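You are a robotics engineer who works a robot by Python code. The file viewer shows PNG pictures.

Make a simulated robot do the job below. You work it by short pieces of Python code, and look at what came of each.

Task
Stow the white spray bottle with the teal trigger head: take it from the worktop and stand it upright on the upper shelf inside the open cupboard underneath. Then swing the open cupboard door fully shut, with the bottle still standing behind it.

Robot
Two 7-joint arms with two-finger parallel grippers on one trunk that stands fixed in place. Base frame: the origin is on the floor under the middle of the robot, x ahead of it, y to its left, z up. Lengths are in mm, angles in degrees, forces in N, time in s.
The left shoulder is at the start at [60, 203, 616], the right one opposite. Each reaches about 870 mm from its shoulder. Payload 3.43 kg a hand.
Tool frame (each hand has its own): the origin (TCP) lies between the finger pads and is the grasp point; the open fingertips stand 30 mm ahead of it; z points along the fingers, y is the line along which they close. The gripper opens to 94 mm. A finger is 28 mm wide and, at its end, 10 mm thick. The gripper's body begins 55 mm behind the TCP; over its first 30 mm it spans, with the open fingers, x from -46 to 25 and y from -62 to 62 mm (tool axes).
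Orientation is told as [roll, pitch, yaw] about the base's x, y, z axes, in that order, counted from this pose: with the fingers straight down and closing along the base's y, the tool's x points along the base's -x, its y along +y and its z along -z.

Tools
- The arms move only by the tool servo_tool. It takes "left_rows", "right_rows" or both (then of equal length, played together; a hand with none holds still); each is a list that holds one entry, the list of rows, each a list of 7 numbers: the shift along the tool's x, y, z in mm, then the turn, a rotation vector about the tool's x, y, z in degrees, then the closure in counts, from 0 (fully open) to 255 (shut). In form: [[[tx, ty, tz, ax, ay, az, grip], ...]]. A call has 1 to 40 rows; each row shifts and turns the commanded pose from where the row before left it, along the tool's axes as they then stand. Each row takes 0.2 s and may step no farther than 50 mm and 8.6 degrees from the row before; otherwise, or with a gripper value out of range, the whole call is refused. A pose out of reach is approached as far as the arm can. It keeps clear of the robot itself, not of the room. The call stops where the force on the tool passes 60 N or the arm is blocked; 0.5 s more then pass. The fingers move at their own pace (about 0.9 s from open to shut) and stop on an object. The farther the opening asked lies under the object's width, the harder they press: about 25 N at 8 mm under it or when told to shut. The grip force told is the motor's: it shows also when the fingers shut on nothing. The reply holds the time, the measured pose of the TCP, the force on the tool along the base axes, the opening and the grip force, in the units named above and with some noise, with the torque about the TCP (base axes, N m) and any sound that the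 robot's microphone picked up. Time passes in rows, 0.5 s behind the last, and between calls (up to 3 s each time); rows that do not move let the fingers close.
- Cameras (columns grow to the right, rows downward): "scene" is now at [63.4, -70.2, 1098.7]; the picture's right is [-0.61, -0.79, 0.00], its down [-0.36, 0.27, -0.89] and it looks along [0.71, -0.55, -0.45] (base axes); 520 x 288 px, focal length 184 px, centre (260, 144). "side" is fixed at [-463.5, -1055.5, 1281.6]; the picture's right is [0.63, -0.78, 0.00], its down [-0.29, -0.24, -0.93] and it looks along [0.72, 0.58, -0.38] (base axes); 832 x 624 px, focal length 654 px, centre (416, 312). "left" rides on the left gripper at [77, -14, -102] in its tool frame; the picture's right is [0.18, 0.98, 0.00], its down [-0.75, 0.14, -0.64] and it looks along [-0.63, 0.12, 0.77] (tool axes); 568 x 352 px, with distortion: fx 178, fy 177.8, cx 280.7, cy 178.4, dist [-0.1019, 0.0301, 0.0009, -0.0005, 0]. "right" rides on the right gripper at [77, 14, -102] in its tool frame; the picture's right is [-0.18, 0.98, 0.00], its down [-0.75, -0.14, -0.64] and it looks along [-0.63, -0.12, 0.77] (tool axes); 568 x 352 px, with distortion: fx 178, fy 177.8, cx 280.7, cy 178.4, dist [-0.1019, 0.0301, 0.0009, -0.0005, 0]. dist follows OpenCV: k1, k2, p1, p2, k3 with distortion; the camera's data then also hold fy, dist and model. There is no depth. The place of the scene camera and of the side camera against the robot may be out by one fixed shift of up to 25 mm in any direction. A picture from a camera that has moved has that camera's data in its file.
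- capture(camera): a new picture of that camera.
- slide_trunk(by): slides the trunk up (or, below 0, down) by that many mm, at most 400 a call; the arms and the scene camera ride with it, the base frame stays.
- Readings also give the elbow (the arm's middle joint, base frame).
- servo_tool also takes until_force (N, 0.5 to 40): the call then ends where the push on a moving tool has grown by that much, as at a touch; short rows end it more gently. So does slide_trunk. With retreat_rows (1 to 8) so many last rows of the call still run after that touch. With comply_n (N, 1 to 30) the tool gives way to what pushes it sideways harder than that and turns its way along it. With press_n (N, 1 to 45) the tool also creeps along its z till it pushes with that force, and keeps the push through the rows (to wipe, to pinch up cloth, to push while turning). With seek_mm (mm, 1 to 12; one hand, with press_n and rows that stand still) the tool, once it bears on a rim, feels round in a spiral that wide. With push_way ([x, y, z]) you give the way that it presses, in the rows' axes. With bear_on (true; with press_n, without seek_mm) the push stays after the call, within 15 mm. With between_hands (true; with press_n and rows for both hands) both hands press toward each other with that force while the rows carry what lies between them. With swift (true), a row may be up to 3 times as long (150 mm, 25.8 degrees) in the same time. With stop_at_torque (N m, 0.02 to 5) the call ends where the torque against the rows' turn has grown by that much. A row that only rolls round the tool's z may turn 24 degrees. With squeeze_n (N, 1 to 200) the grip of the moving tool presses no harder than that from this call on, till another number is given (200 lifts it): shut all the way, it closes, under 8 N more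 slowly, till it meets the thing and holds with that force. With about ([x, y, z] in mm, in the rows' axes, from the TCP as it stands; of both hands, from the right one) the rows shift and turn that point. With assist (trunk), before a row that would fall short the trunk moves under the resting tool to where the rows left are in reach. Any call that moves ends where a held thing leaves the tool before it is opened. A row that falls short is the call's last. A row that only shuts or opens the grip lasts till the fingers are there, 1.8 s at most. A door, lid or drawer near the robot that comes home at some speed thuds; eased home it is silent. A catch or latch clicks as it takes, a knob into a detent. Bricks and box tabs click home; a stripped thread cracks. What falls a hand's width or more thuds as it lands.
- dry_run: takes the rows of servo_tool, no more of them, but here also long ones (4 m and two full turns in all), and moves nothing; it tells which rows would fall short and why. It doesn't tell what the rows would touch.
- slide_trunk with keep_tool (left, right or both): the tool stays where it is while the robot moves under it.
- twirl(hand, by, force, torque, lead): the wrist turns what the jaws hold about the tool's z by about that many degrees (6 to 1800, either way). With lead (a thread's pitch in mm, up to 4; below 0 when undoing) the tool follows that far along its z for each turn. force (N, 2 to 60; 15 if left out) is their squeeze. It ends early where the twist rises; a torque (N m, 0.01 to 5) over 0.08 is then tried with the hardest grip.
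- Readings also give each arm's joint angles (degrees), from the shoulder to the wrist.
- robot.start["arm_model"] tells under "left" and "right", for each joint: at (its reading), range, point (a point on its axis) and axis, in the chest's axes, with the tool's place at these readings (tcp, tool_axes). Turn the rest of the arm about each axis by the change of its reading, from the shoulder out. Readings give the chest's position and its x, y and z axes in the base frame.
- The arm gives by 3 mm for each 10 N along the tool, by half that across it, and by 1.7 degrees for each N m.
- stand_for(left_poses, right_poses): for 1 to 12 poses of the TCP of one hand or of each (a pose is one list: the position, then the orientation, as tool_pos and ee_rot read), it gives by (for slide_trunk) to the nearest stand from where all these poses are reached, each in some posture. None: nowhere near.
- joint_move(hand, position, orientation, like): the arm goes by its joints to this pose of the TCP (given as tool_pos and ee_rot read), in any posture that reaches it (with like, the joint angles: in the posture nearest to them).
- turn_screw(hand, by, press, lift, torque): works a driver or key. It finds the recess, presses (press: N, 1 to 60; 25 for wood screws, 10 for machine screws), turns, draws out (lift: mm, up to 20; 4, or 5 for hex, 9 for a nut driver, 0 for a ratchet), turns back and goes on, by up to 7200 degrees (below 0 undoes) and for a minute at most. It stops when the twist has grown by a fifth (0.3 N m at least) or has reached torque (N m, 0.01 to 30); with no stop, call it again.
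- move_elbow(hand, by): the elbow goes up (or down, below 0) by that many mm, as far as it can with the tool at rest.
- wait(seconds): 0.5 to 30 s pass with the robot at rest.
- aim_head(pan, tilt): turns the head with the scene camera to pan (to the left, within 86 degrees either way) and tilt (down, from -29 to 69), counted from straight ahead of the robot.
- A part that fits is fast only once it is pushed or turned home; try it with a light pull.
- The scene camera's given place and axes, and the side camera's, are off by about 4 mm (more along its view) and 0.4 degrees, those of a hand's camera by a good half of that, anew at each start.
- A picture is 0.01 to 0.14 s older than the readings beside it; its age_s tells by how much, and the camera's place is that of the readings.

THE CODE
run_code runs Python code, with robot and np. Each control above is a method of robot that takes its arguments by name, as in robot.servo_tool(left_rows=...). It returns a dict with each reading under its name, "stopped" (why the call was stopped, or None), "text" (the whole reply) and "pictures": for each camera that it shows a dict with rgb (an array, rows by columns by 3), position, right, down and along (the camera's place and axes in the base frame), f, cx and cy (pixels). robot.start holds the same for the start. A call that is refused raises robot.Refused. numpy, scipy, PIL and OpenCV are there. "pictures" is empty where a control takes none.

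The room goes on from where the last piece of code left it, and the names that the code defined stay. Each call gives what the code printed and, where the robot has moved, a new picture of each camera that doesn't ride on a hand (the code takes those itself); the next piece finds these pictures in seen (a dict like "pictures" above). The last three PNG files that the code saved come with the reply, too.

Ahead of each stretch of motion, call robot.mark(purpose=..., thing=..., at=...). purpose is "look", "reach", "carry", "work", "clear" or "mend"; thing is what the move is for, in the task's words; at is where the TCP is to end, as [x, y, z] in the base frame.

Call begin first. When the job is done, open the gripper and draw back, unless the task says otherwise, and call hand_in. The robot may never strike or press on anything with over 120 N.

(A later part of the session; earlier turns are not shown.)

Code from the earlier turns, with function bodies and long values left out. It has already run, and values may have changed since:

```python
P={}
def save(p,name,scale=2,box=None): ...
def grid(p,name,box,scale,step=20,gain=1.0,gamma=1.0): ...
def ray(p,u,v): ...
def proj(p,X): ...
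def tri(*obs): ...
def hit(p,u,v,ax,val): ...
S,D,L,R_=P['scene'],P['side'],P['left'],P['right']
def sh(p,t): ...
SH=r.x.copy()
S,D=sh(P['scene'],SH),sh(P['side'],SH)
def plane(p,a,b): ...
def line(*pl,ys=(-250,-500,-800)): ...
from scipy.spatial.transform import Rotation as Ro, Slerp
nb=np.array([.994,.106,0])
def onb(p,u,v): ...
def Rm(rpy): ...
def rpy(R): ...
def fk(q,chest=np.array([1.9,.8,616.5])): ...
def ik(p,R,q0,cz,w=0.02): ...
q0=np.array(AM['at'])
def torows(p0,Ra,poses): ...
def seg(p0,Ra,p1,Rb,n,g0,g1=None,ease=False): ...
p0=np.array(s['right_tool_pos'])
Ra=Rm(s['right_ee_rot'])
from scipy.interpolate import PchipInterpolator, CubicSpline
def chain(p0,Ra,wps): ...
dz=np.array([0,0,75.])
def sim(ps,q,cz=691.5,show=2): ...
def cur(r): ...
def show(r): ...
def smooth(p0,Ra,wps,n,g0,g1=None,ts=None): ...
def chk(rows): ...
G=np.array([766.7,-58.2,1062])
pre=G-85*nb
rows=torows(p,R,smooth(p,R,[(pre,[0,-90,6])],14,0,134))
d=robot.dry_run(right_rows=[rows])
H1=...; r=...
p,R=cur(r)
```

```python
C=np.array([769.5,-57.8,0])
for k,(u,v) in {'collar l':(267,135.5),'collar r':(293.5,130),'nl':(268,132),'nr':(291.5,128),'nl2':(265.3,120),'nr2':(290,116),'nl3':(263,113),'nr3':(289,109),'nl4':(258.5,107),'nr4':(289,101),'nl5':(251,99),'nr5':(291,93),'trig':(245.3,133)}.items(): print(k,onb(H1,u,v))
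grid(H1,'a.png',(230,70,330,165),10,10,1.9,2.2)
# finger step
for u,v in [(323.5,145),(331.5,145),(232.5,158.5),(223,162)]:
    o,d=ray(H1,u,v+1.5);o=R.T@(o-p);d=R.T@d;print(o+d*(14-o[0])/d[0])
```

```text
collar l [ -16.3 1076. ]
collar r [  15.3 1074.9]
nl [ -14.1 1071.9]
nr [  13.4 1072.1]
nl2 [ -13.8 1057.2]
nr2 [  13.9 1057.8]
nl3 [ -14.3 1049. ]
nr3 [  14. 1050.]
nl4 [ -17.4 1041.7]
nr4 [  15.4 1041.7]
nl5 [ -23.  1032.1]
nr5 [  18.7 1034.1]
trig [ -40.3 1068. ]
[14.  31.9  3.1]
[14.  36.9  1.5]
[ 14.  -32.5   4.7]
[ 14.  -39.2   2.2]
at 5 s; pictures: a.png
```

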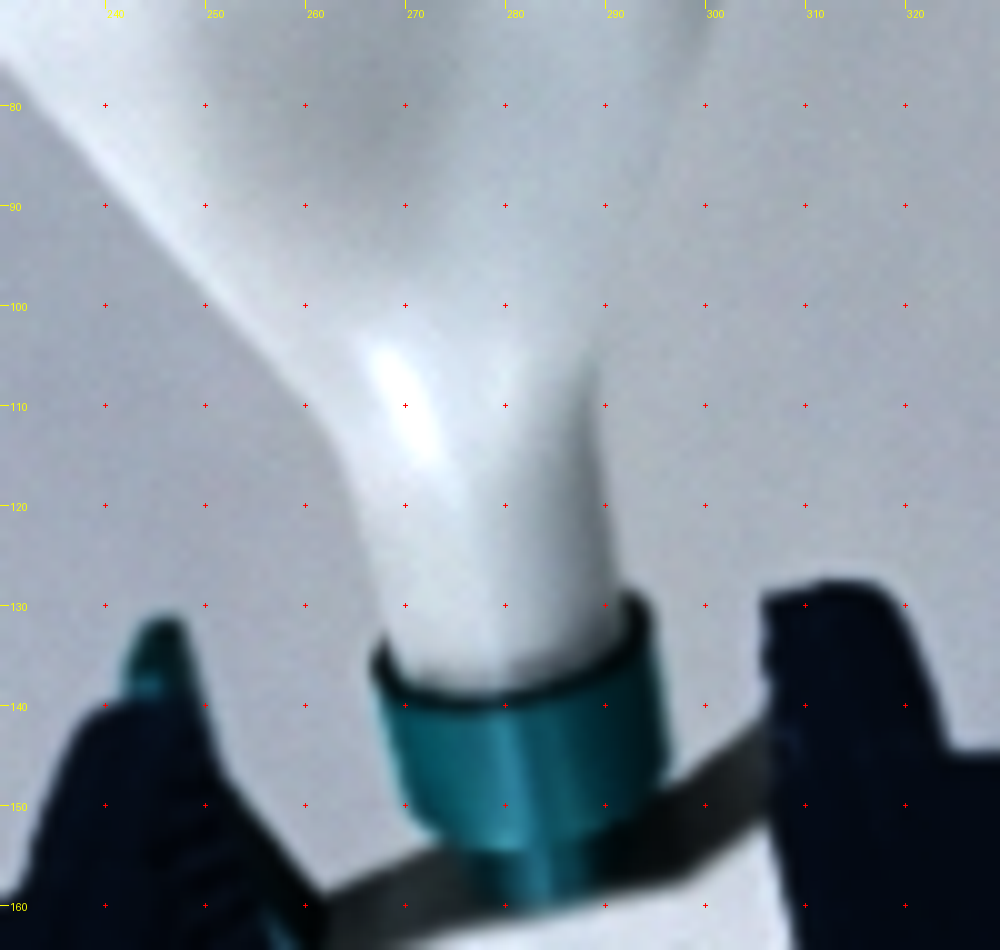

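```python
G=np.array([769.5,-58.0,1062])-6*nb
robot.mark(purpose='reach',thing='white spray bottle with the teal trigger head',at=G.tolist())
ps=smooth(p,R,[(G,[0,-90,6])],7,143,143)
rows=torows(p,R,ps);chk(rows)
r=robot.servo_tool(right_rows=[rows]);show(r)
H2=robot.capture(camera='right')['pictures']['right'];grid(H2,'a.png',(180,80,390,260),5,10,1.2,.8)
grid(robot.capture(camera='side')['pictures']['side'],'b.png',(370,95,470,185),9,10)
p,R=cur(r);print(p-G)
```

```text
rows 7 max step 16.8 0.0
stopped None
clock: 7.4
right_tool_pos: [764.5, -59.8, 1061.1]
right_ee_rot: [165.0, -89.8, -158.8]
right_wrist_force: [0.0, 0.6, 0.2]
right_ft_torque: [0.0, -0.04, -0.02]
right_gripper_width: 40.9
right_gripper_force: 0.0
right_joint angles: [-20.9, 38.2, 11.1, 48.0, -82.7, 24.1, 55.4]
right_elbow: [281.4, -201.9, 952.8]
right joints allow a turn about the tool's z of: [120.0, -220.0]
trunk travel left (down, up): [-246.0, 4.0]
chest position: [1.4, 0.1, 690.4]
chest axes: [[1.0, 0.0, -0.0025], [0.0, 1.0, -0.0004], [0.0025, 0.0004, 1.0]]
head pan, tilt: [-37.6, 26.6]
[ 1.  -1.2 -0.9]
at 7 s; pictures: scene, side, a.png, b.png
```

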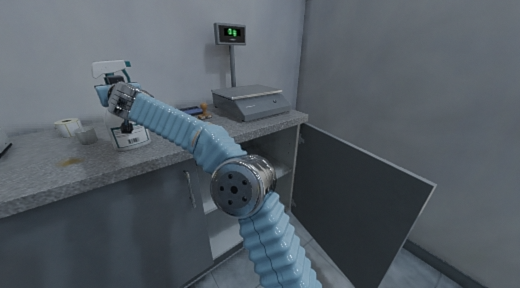

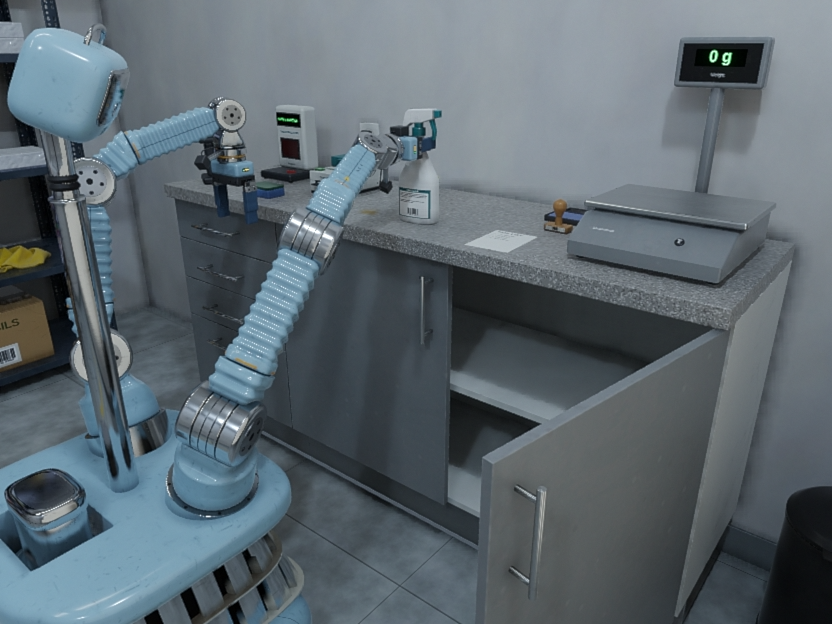

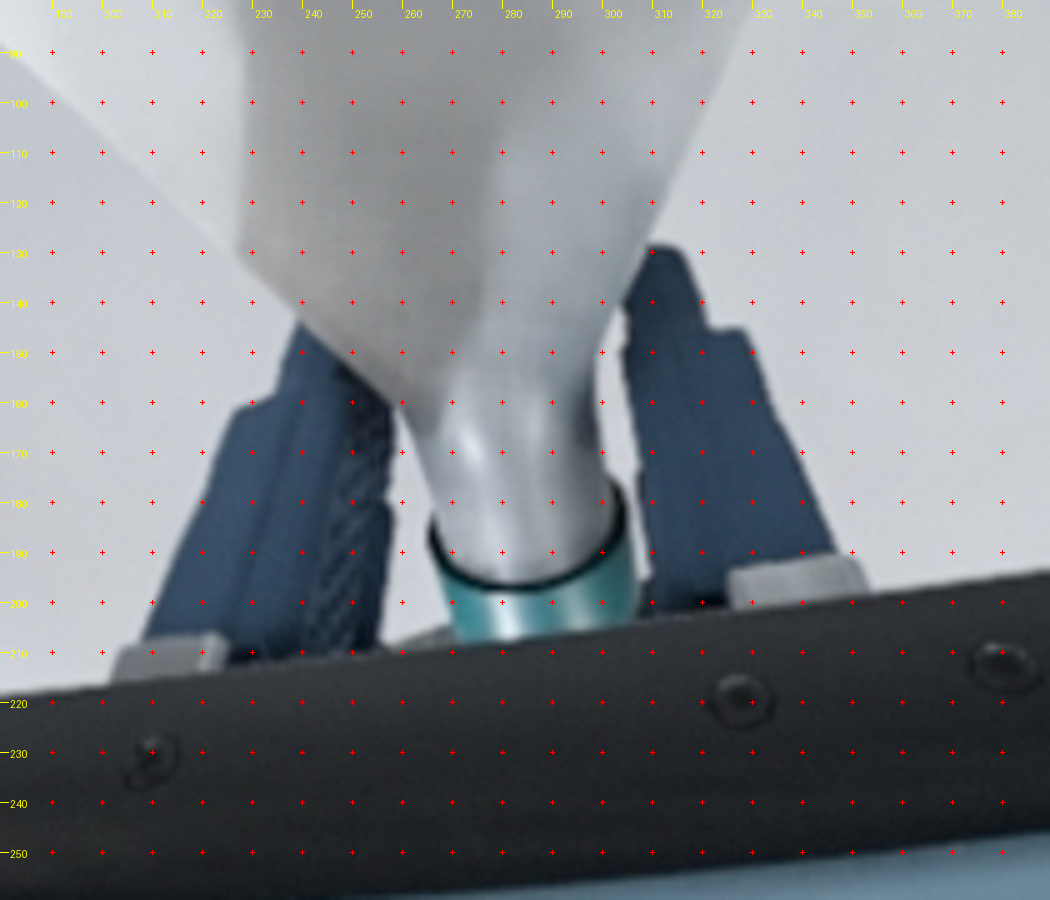

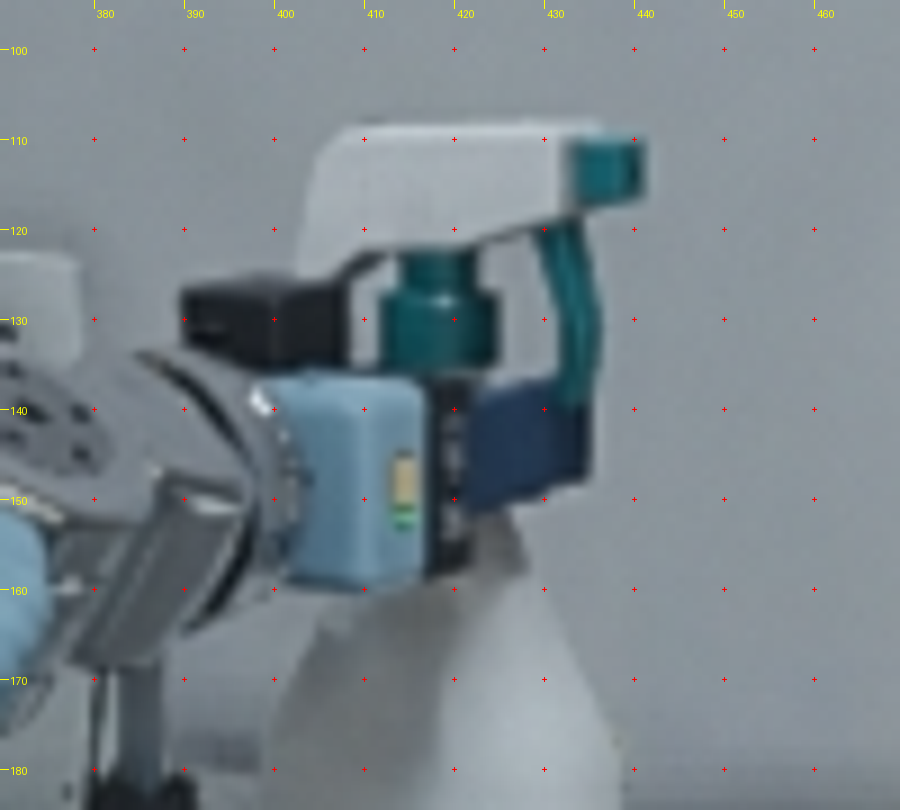

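```python
r=robot.servo_tool(right_rows=[[[-1,1.5,0,0,0,0,160],[0,0,0,0,0,0,255]]]);show(r)
pg,Rg=cur(r)
H3=robot.capture(camera='right')['pictures']['right']
if 20<r['right_gripper_width']<34:
    robot.mark(purpose='carry',thing='white spray bottle with the teal trigger head',at=[780,-460,700])
    rows=torows(pg,Rg,[(pg+[0,0,6],Rg,255),(pg+[-2,0,16],Rg,255),(pg+[-8,-2,26],Rg,255),(pg+[-16,-5,32],Rg,255)])
    r=robot.servo_tool(right_rows=[rows]);show(r)
H4=robot.capture(camera='right')['pictures']['right'];grid(H3,'a.png',(140,0,420,260),3,20,1.2,.8);grid(H4,'b.png',(140,0,420,260),3,20,1.2,.8)
D4=sh(robot.capture(camera='side')['pictures']['side'],SH);grid(D4,'c.png',(360,80,480,240),6,10)
```

```text
stopped None
clock: 8.5
right_tool_pos: [765.0, -58.9, 1061.3]
right_ee_rot: [-126.5, -89.9, 132.6]
right_wrist_force: [0.8, -1.1, -0.1]
right_ft_torque: [-0.1, -0.05, -0.01]
right_gripper_width: 34.3
right_gripper_force: 24.6
right_joint angles: [-21.0, 38.5, 11.4, 47.3, -82.1, 24.5, 54.4]
right_elbow: [280.9, -198.8, 954.6]
right joints allow a turn about the tool's z of: [120.0, -220.0]
trunk travel left (down, up): [-246.0, 4.0]
chest position: [1.9, 0.3, 690.2]
chest axes: [[1.0, 0.0, -0.003], [0.0, 1.0, -0.0003], [0.003, 0.0003, 1.0]]
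head pan, tilt: [-37.6, 26.6]
at 9 s; pictures: scene, side, a.png, b.png, c.png
```

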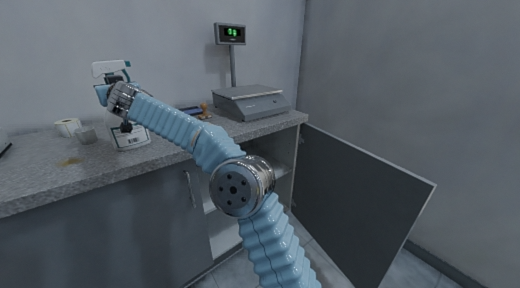

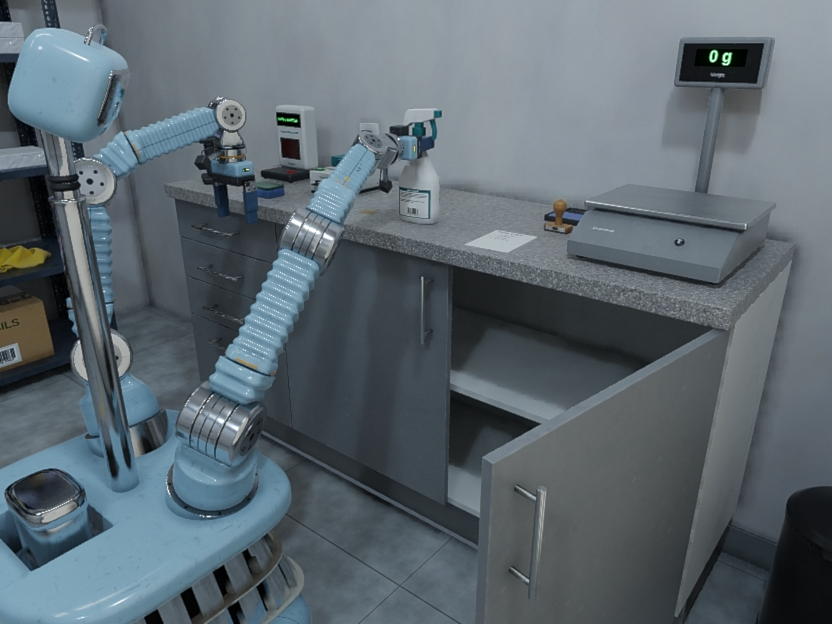

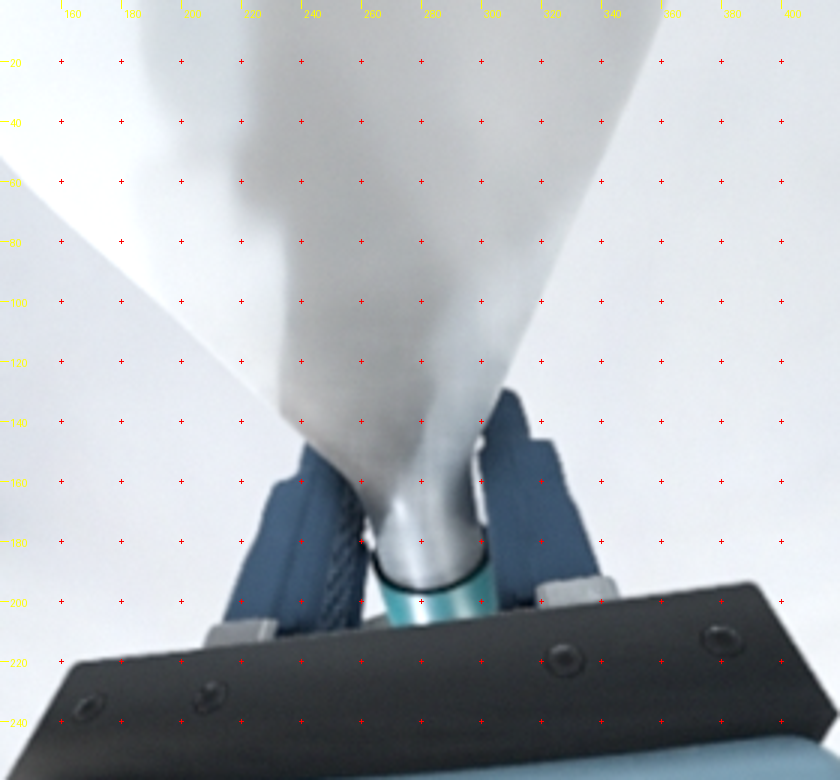

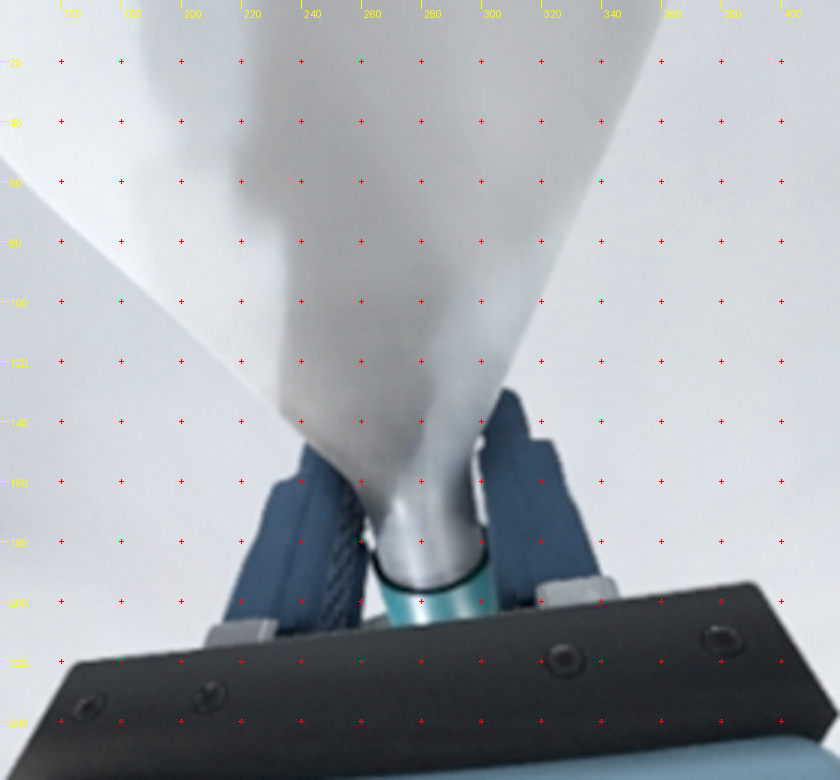

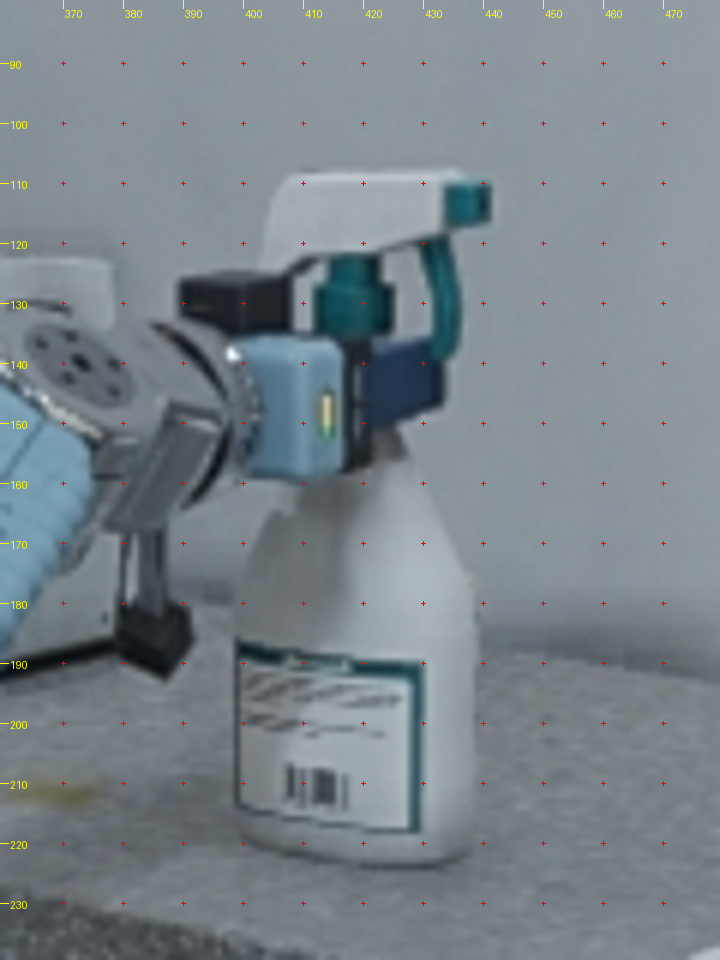

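```python
robot.mark(purpose='carry',thing='white spray bottle with the teal trigger head',at=[780,-460,700])
rows=torows(pg,Rg,[(pg+[0,0,4],Rg,255),(pg+[-1,0,12],Rg,255),(pg+[-5,-1,20],Rg,255),(pg+[-10,-3,25],Rg,255)])
r=robot.servo_tool(right_rows=[rows]);show(r)
H4=robot.capture(camera='right')['pictures']['right'];grid(H4,'b.png',(140,0,420,260),3,20,1.2,.8)
D4=sh(robot.capture(camera='side')['pictures']['side'],SH);grid(D4,'c.png',(360,80,480,240),6,10)
```

```text
stopped None
clock: 10.5
right_tool_pos: [752.9, -60.9, 1086.9]
right_ee_rot: [149.4, -89.9, -143.3]
right_wrist_force: [-0.5, -0.8, -7.6]
right_ft_torque: [0.01, 0.06, 0.04]
right_gripper_width: 34.3
right_gripper_force: 24.5
right_joint angles: [-21.0, 38.2, 14.8, 43.5, -77.0, 27.7, 46.3]
right_elbow: [282.3, -198.6, 956.6]
right joints allow a turn about the tool's z of: [130.0, -220.0]
trunk travel left (down, up): [-246.0, 4.0]
chest position: [2.1, 0.4, 690.2]
chest axes: [[1.0, 0.0, -0.0033], [0.0, 1.0, -0.0004], [0.0033, 0.0004, 1.0]]
head pan, tilt: [-37.6, 26.6]
at 11 s; pictures: scene, side, b.png, c.png
```

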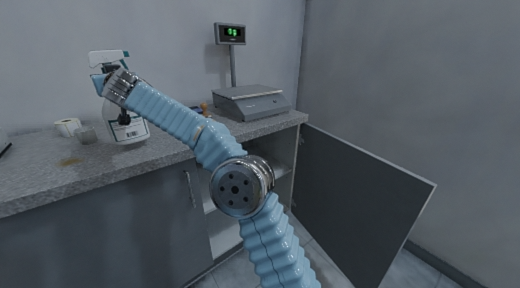

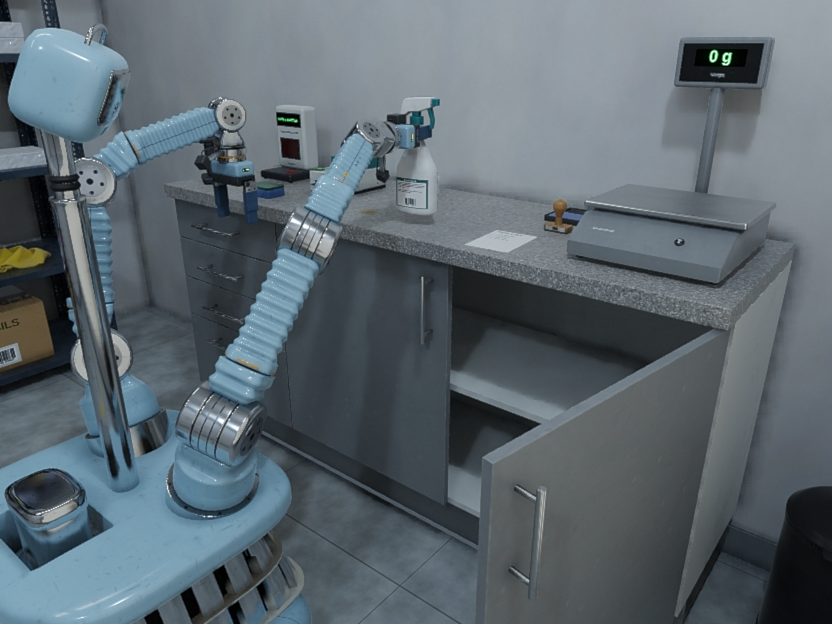

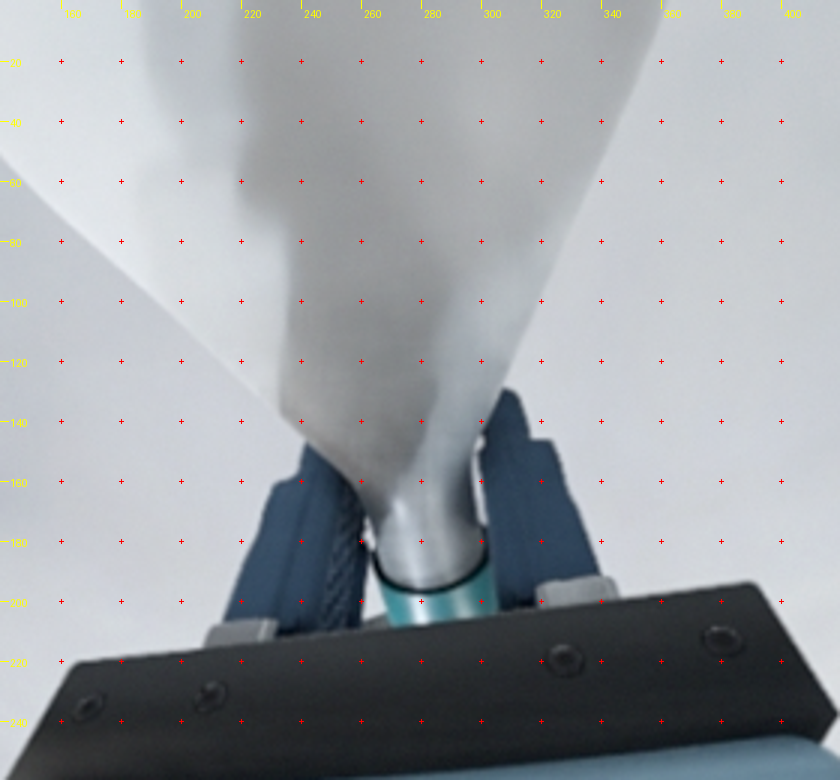

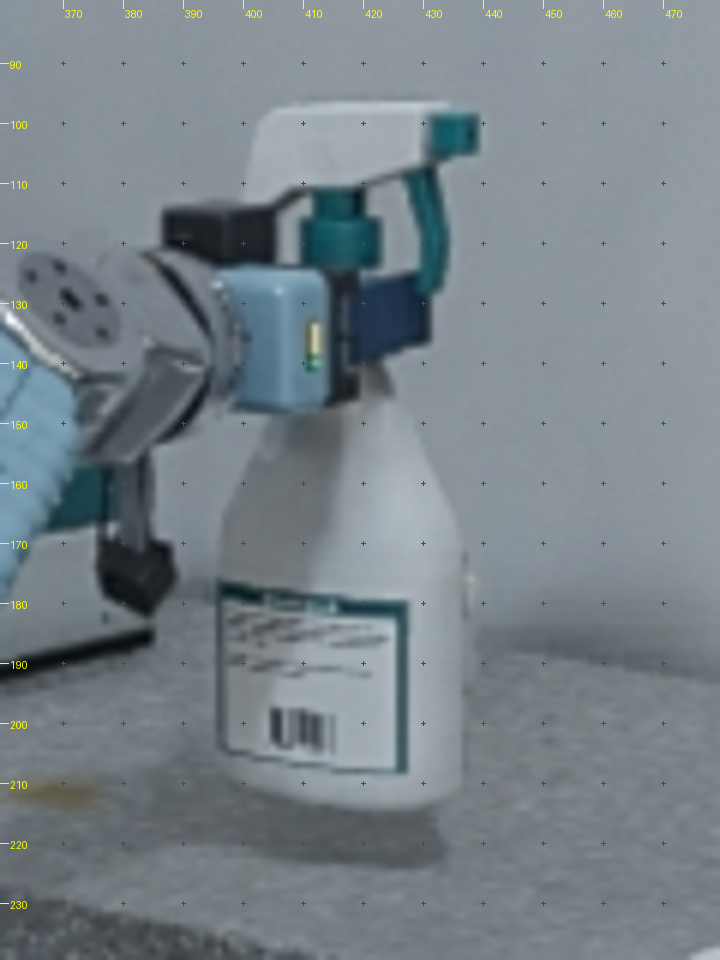

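```python
p,R=cur(r)
W=[([655,-145,1090],[0,-90,-3]),([572,-255,1082],[0,-90,-15]),([552,-320,980],[0,-90,-25]),([552,-355,800],[0,-90,-33]),([565,-370,722],[0,-90,-35])]
ps=smooth(p,R,W,28,255);rows=torows(p,R,ps);chk(rows)
sim(ps,np.array(r['right_joint angles']),show=5)
d=robot.dry_run(right_rows=[rows]);print(d['text'])
if 'every row' in d['text']:
    r=robot.servo_tool(right_rows=[rows]);show(r)
    H5=robot.capture(camera='right')['pictures']['right'];grid(H5,'a.png',(0,0,568,352),2.4,20,1.2,.8)
    D5=sh(robot.capture(camera='side')['pictures']['side'],SH);grid(D5,'b.png',(400,240,600,440),5,10,1.3,.8)
```

```text
rows 28 max step 29.7 2.2
0 [ 745.9  -65.8 1087.4] [-21.1  36.   12.8  47.8 -79.5  26.8  51. ] 0.0 [ 272.6 -204.7  965.2] [ 542.   -85.3 1087.2]
5 [ 657.3 -142.6 1090. ] [-22.6  14.9   5.9  77.  -96.1  31.1  74.8] 0.0 [ 172.7 -264.5 1013.1] [ 452.6 -132.5 1090. ]
10 [ 577.1 -244.3 1083.7] [ -20.5   -1.3    3.2   94.1 -101.2   37.2   81.2] 0.0 [  86.5 -308.5 1019.9] [ 377.9 -195.8 1083.7]
15 [ 552.3 -315.9  992. ] [ -16.1   -6.2   -2.2  112.5 -121.3   43.6  105.4] 0.0 [  59.8 -321.6 1016.4] [ 365.1 -232.4  992.1]
20 [ 552.  -343.3  870.3] [ -11.8    0.7   -7.5  126.6 -140.    56.2  131.2] 0.0 [ 100.8 -315.9 1016. ] [ 374.4 -240.8  870.3]
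25 [ 559.5 -365.3  746.3] [  -5.5   17.2  -11.2  131.7 -150.8   71.8  151.2] 0.0 [ 196. -305.  993.] [ 390.4 -249.4  746.3]
27 [ 565. -370.  722.] [  -4.1   21.5  -11.8  130.9 -152.1   74.4  154.3] 0.0 [ 219.4 -303.2  982. ] [ 397.1 -252.3  722.1]
every row is in reach
stopped None
clock: 17.2
right_tool_pos: [566.3, -369.8, 724.3]
right_ee_rot: [-110.0, -89.9, 75.1]
right_wrist_force: [-0.5, -0.4, -8.1]
right_ft_torque: [0.02, -0.01, 0.02]
right_gripper_width: 34.3
right_gripper_force: 24.9
right_joint angles: [-4.8, 20.5, -12.3, 131.0, -152.0, 73.8, 153.8]
right_elbow: [214.3, -305.4, 983.8]
right joints allow a turn about the tool's z of: [20.0, -360.0]
trunk travel left (down, up): [-246.0, 4.0]
chest position: [1.9, -1.3, 689.8]
chest axes: [[1.0, 0.0, -0.0027], [0.0, 1.0, 0.0006], [0.0027, -0.0006, 1.0]]
head pan, tilt: [-37.6, 26.6]
at 17 s; pictures: scene, side, a.png, b.png
```

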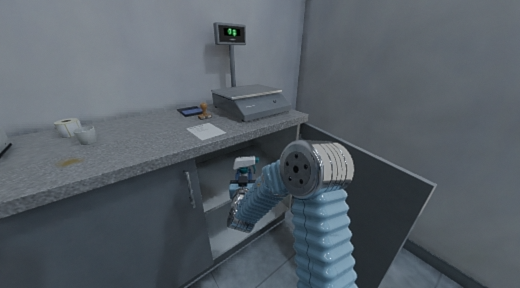

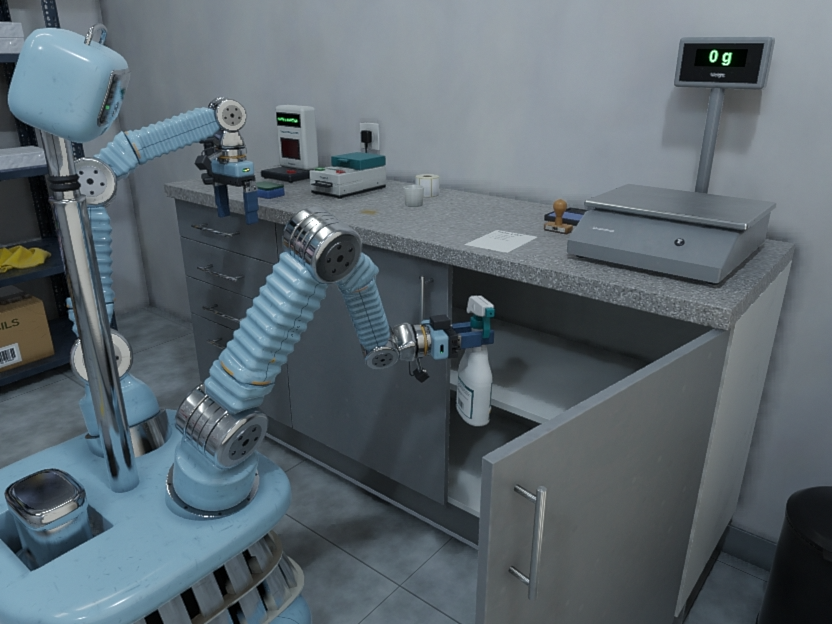

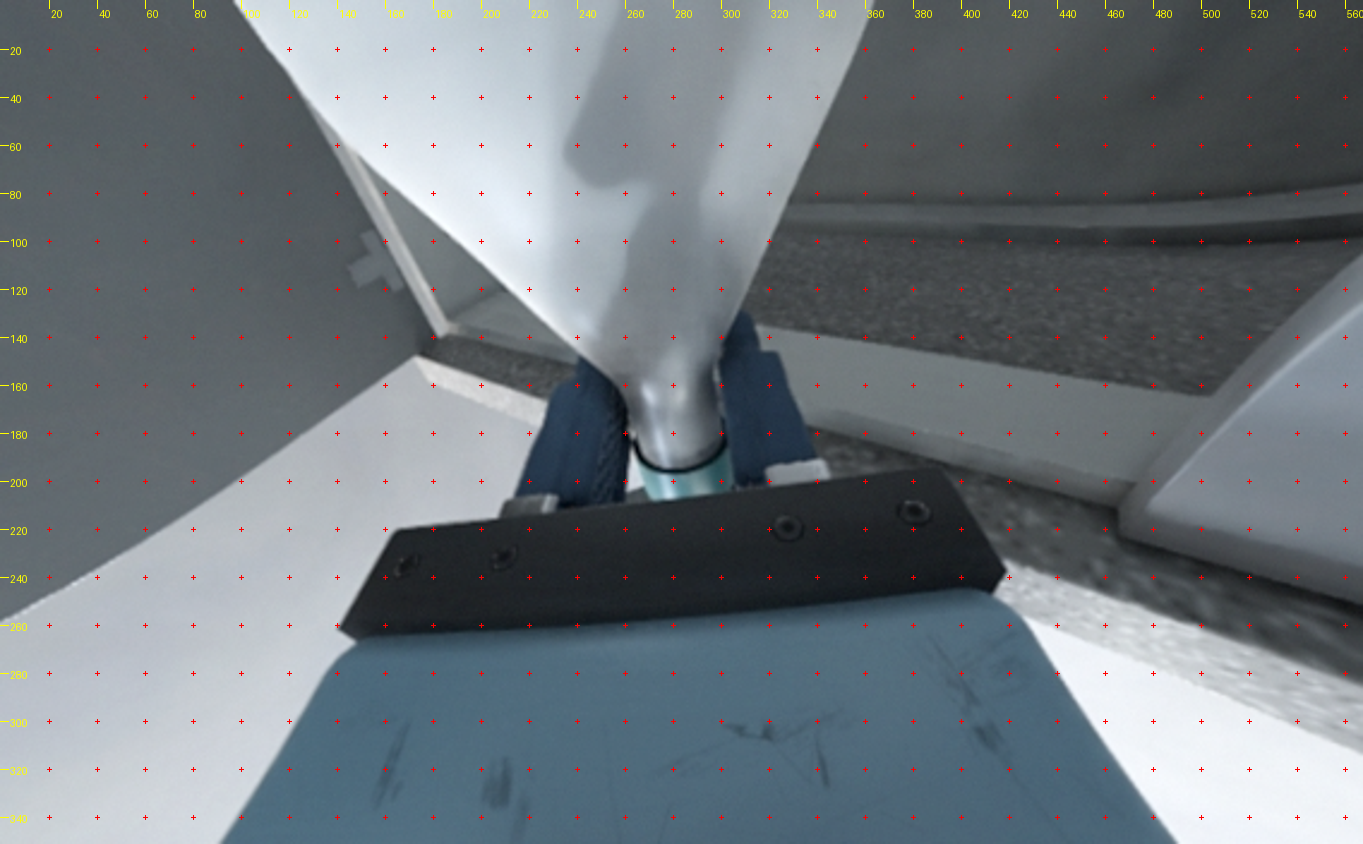

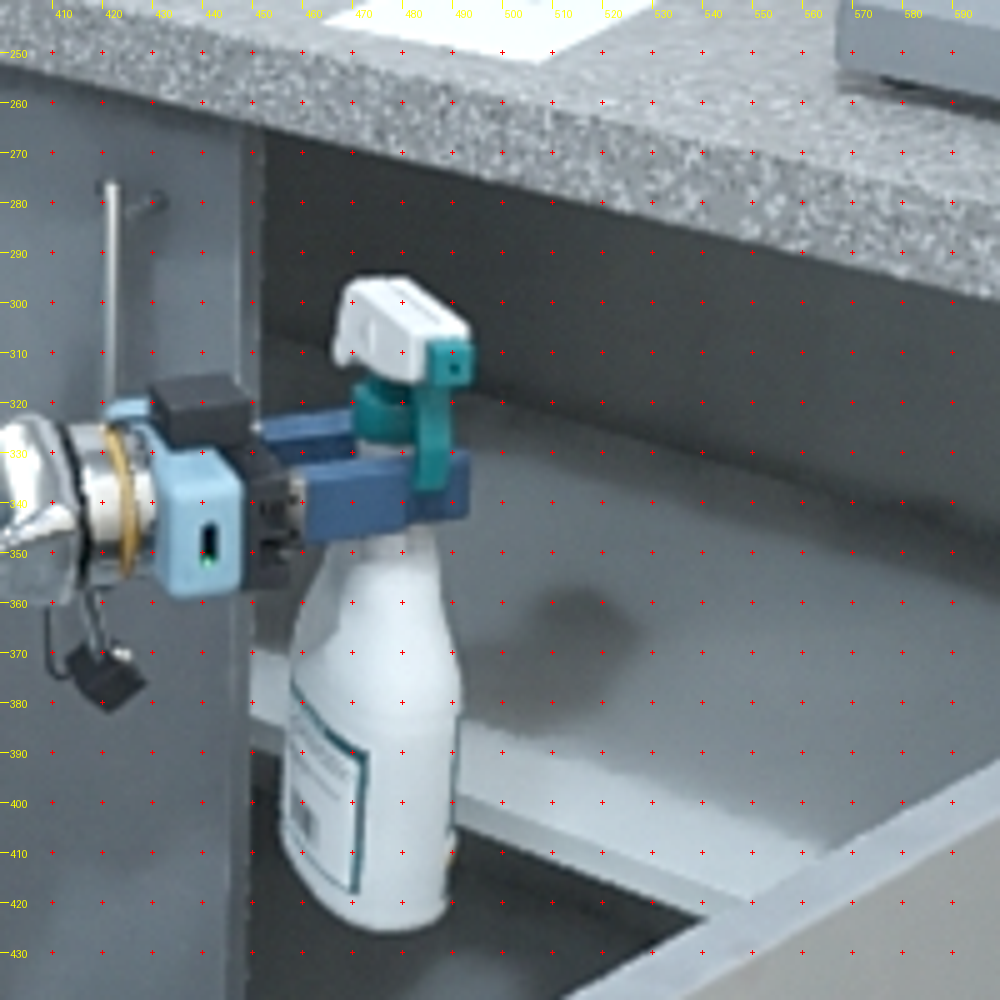

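```python
print('worktop front bottom',line(plane(H5,(425,234),(560,282)),plane(D,(431,260),(727,329.5)),ys=(-250,-350,-450)))
print('worktop corner',tri((H5,172.5,147.5),(D,727,329.5)))
print('closed door top corner',hit(H5,466,222,2,824),hit(H5,466,211,2,824))
for x in (678,684):
    print(x,'rail bottom',hit(H5,345,170,0,x),hit(H5,470,200,0,x),hit(H5,190,134,0,x),'top',hit(H5,345,182,0,x),hit(H5,462,210,0,x))
print('side panel inner edge',[hit(R_,u,v,0,682) for u,v in [(60,278),(124,203),(176,145)]],[hit(S,u,v,0,682) for u,v in [(294.5,150),(289.5,200)]])
for y in (-795,-805): print(y,hit(R_,140,190,1,y),hit(S,291,158.3,1,y),hit(S,253,136,1,y))
grid(H5,'a.png',(320,120,568,320),5,10,1.4,.8)
grid(P['right'],'b.png',(100,130,200,230),10,10,1.5,1.4)
grid(P['scene'],'c.png',(240,125,310,215),11,10,2.0,1.2)
```

```text
worktop front bottom [[ 637.4 -250.   829.7    0. ]
 [ 638.9 -350.   829.6    0. ]
 [ 640.5 -450.   829.4    0. ]]
worktop corner (array([ 640.4, -822.2,  831. ]), array([0.3, 0.3]))
closed door top corner [ 665.9 -223.9  824. ] [ 682.3 -223.1  824. ]
678 rail bottom [ 678.  -360.1  804.5] [ 678.  -227.9  804. ] [ 678.  -758.9  801.3] top [ 678.  -359.   826.1] [ 678.  -228.1  820.2]
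684 rail bottom [ 684.  -362.   809.6] [ 684.  -225.6  808.9] [ 684.  -773.4  806.2] top [ 684.  -360.9  831.8] [ 684.  -225.8  825.7]
side panel inner edge [array([ 682. , -797.5,  806.7]), array([ 682. , -818.5,  560.6]), array([ 682. , -814.4,  149. ])] [array([ 682. , -798.1,  572.5]), array([ 682. , -797.5,  185.2])]
-795 [ 683.1 -795.   496.8] [ 700.2 -795.   508.2] [1095.  -795.   514.9]
-805 [ 688.6 -805.   489.2] [ 708.9 -805.   500.3] [1109.1 -805.   507.1]
at 17 s; pictures: a.png, b.png, c.png
```

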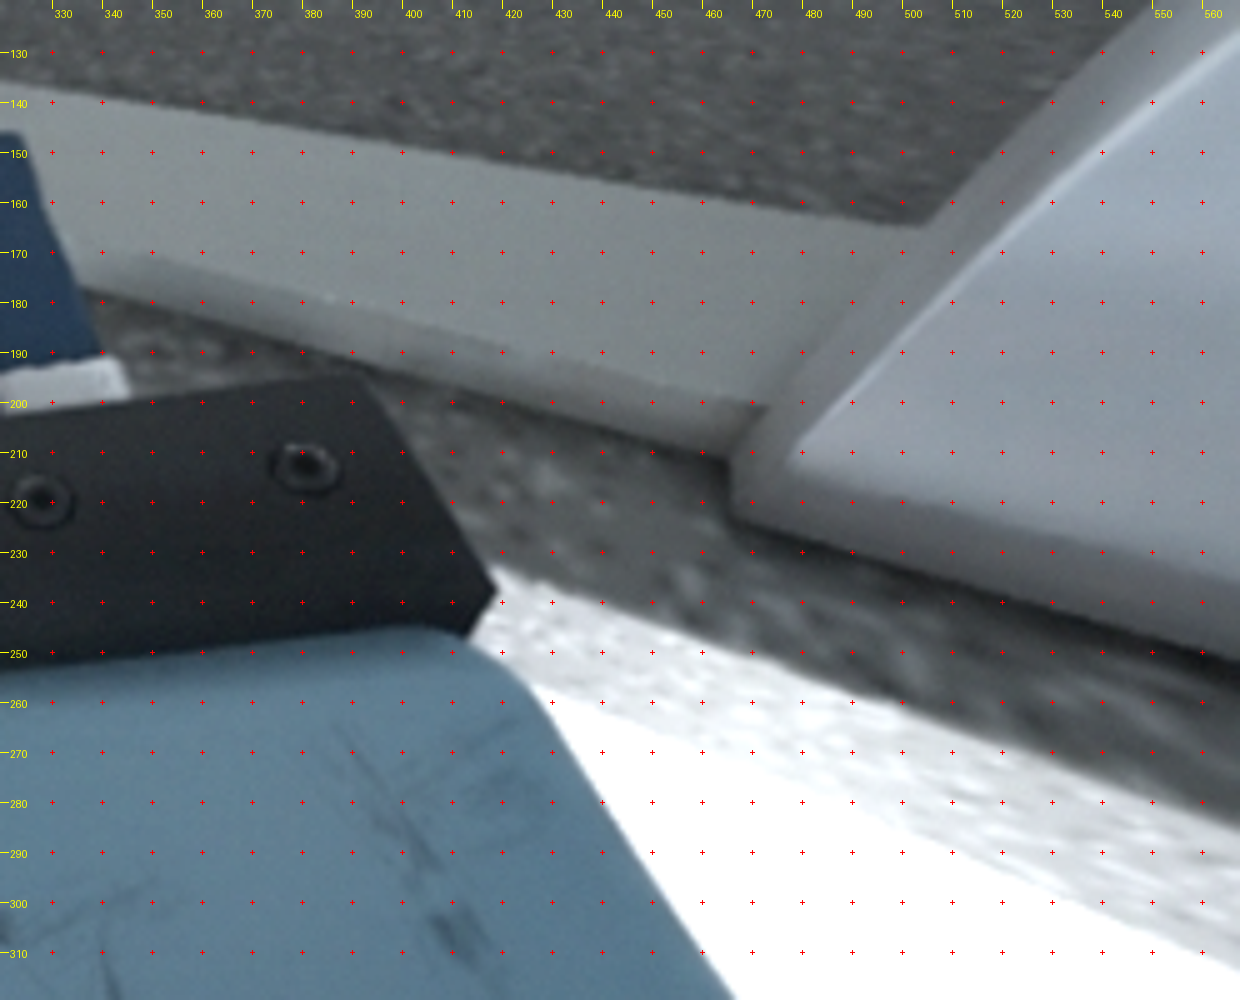

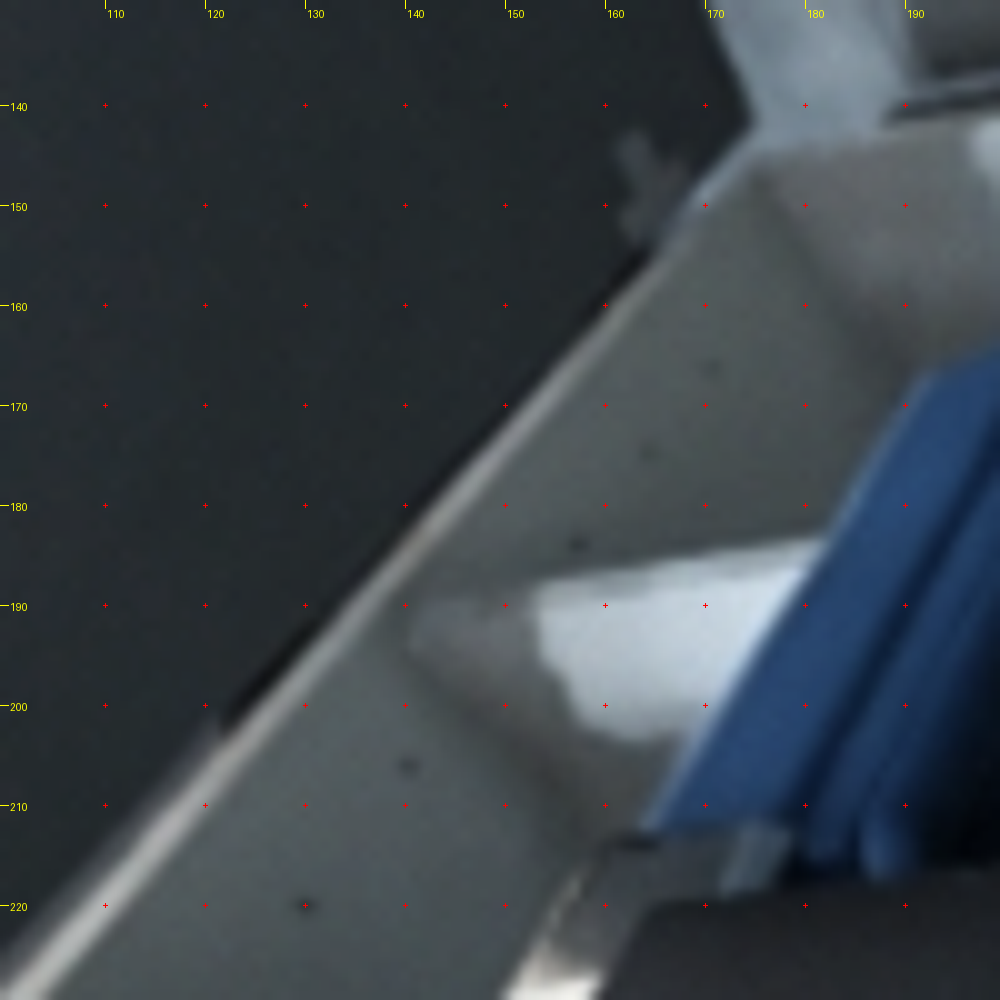

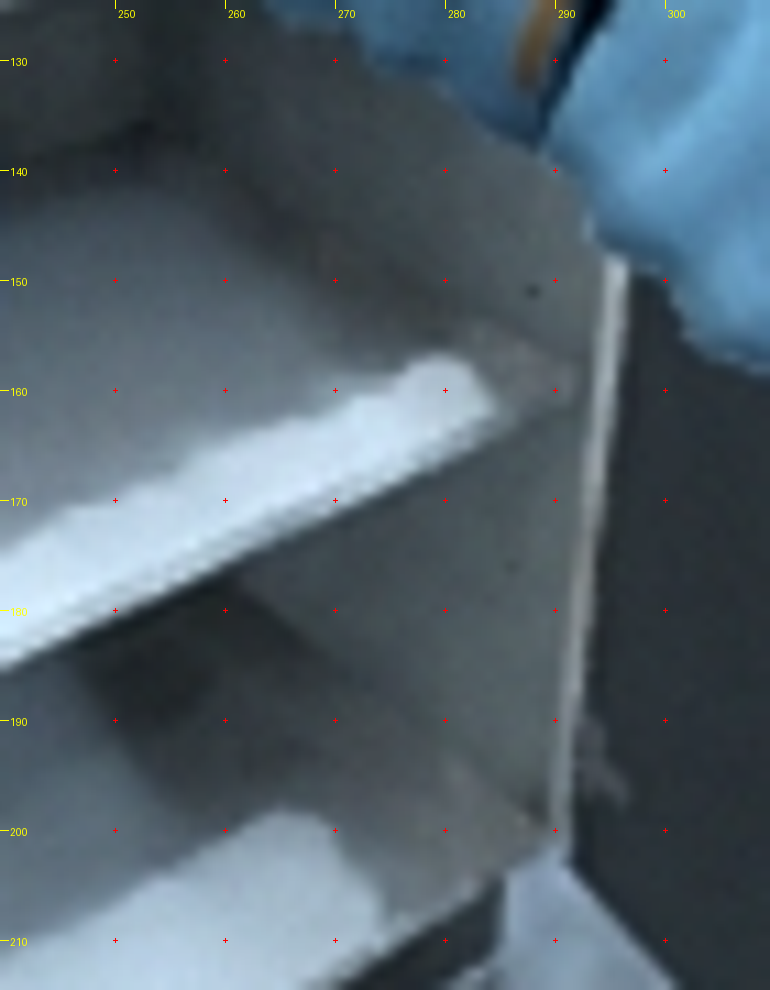

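```python
p,R=cur(r)
robot.mark(purpose='carry',thing='white spray bottle with the teal trigger head',at=[785,-460,695])
o=[0,-90,-35]
ps=smooth(p,R,[([625,-394,713],o),([760,-450,712],o),([785,-460,710],o)],15,255);rows=torows(p,R,ps);chk(rows)
d=robot.dry_run(right_rows=[rows]);print(d['text'])
if 'every row' in d['text']:
    r=robot.servo_tool(right_rows=[rows]);show(r)
    f=np.array(r['right_wrist_force'])
    if r['stopped'] is None and np.linalg.norm(f-[0,0,-7.8])<2.5:
        p,R=cur(r)
        rows=torows(p,R,[(p-[0,0,2.5*i],R,255) for i in range(1,13)])
        r=robot.servo_tool(right_rows=[rows],until_force=5);show(r)
    H6=robot.capture(camera='right')['pictures']['right'];grid(H6,'a.png',(0,0,568,352),2,20,1.2,.8)
    D6=sh(robot.capture(camera='side')['pictures']['side'],SH);grid(D6,'b.png',(440,240,640,440),5,10,1.3,.8)
```

```text
rows 15 max step 18.4 0.0
every row is in reach
stopped None
clock: 20.6
right_tool_pos: [784.5, -460.6, 708.3]
right_ee_rot: [-10.2, -89.9, -24.9]
right_wrist_force: [-0.7, 0.8, -7.6]
right_ft_torque: [0.04, 0.03, 0.0]
right_gripper_width: 34.3
right_gripper_force: 25.6
right_joint angles: [5.8, 48.3, -11.6, 74.1, -149.6, 45.1, 145.9]
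right_elbow: [338.9, -305.9, 868.3]
right joints allow a turn about the tool's z of: [60.0, -360.0]
trunk travel left (down, up): [-246.0, 4.0]
chest position: [0.9, -0.6, 689.0]
chest axes: [[1.0, 0.0, -0.0035], [0.0, 1.0, 0.0008], [0.0035, -0.0008, 1.0]]
head pan, tilt: [-37.6, 26.6]
stopped stopped in row 10 (right hand): the force on the tool changed by as much as was asked; the commanded pose now lies on the row's line, as far along as the tool got
clock: 23.1
right_tool_pos: [783.7, -459.1, 691.4]
right_ee_rot: [-75.7, -89.9, 40.8]
right_wrist_force: [-0.4, -0.3, -3.4]
right_ft_torque: [-0.04, 0.04, -0.02]
right_gripper_width: 34.3
right_gripper_force: 25.2
right_joint angles: [6.6, 49.8, -11.2, 74.1, -150.9, 46.4, 147.3]
right_elbow: [341.6, -307.2, 858.9]
right joints allow a turn about the tool's z of: [50.0, -360.0]
trunk travel left (down, up): [-246.0, 4.0]
chest position: [0.6, -0.4, 688.9]
chest axes: [[1.0, 0.0, -0.0031], [0.0, 1.0, 0.0006], [0.0031, -0.0006, 1.0]]
head pan, tilt: [-37.6, 26.6]
stopped in row 10 (right hand): the force on the tool changed by as much as was asked; the commanded pose now lies on the row's line, as far along as the tool got
at 23 s; pictures: scene, side, a.png, b.png
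```

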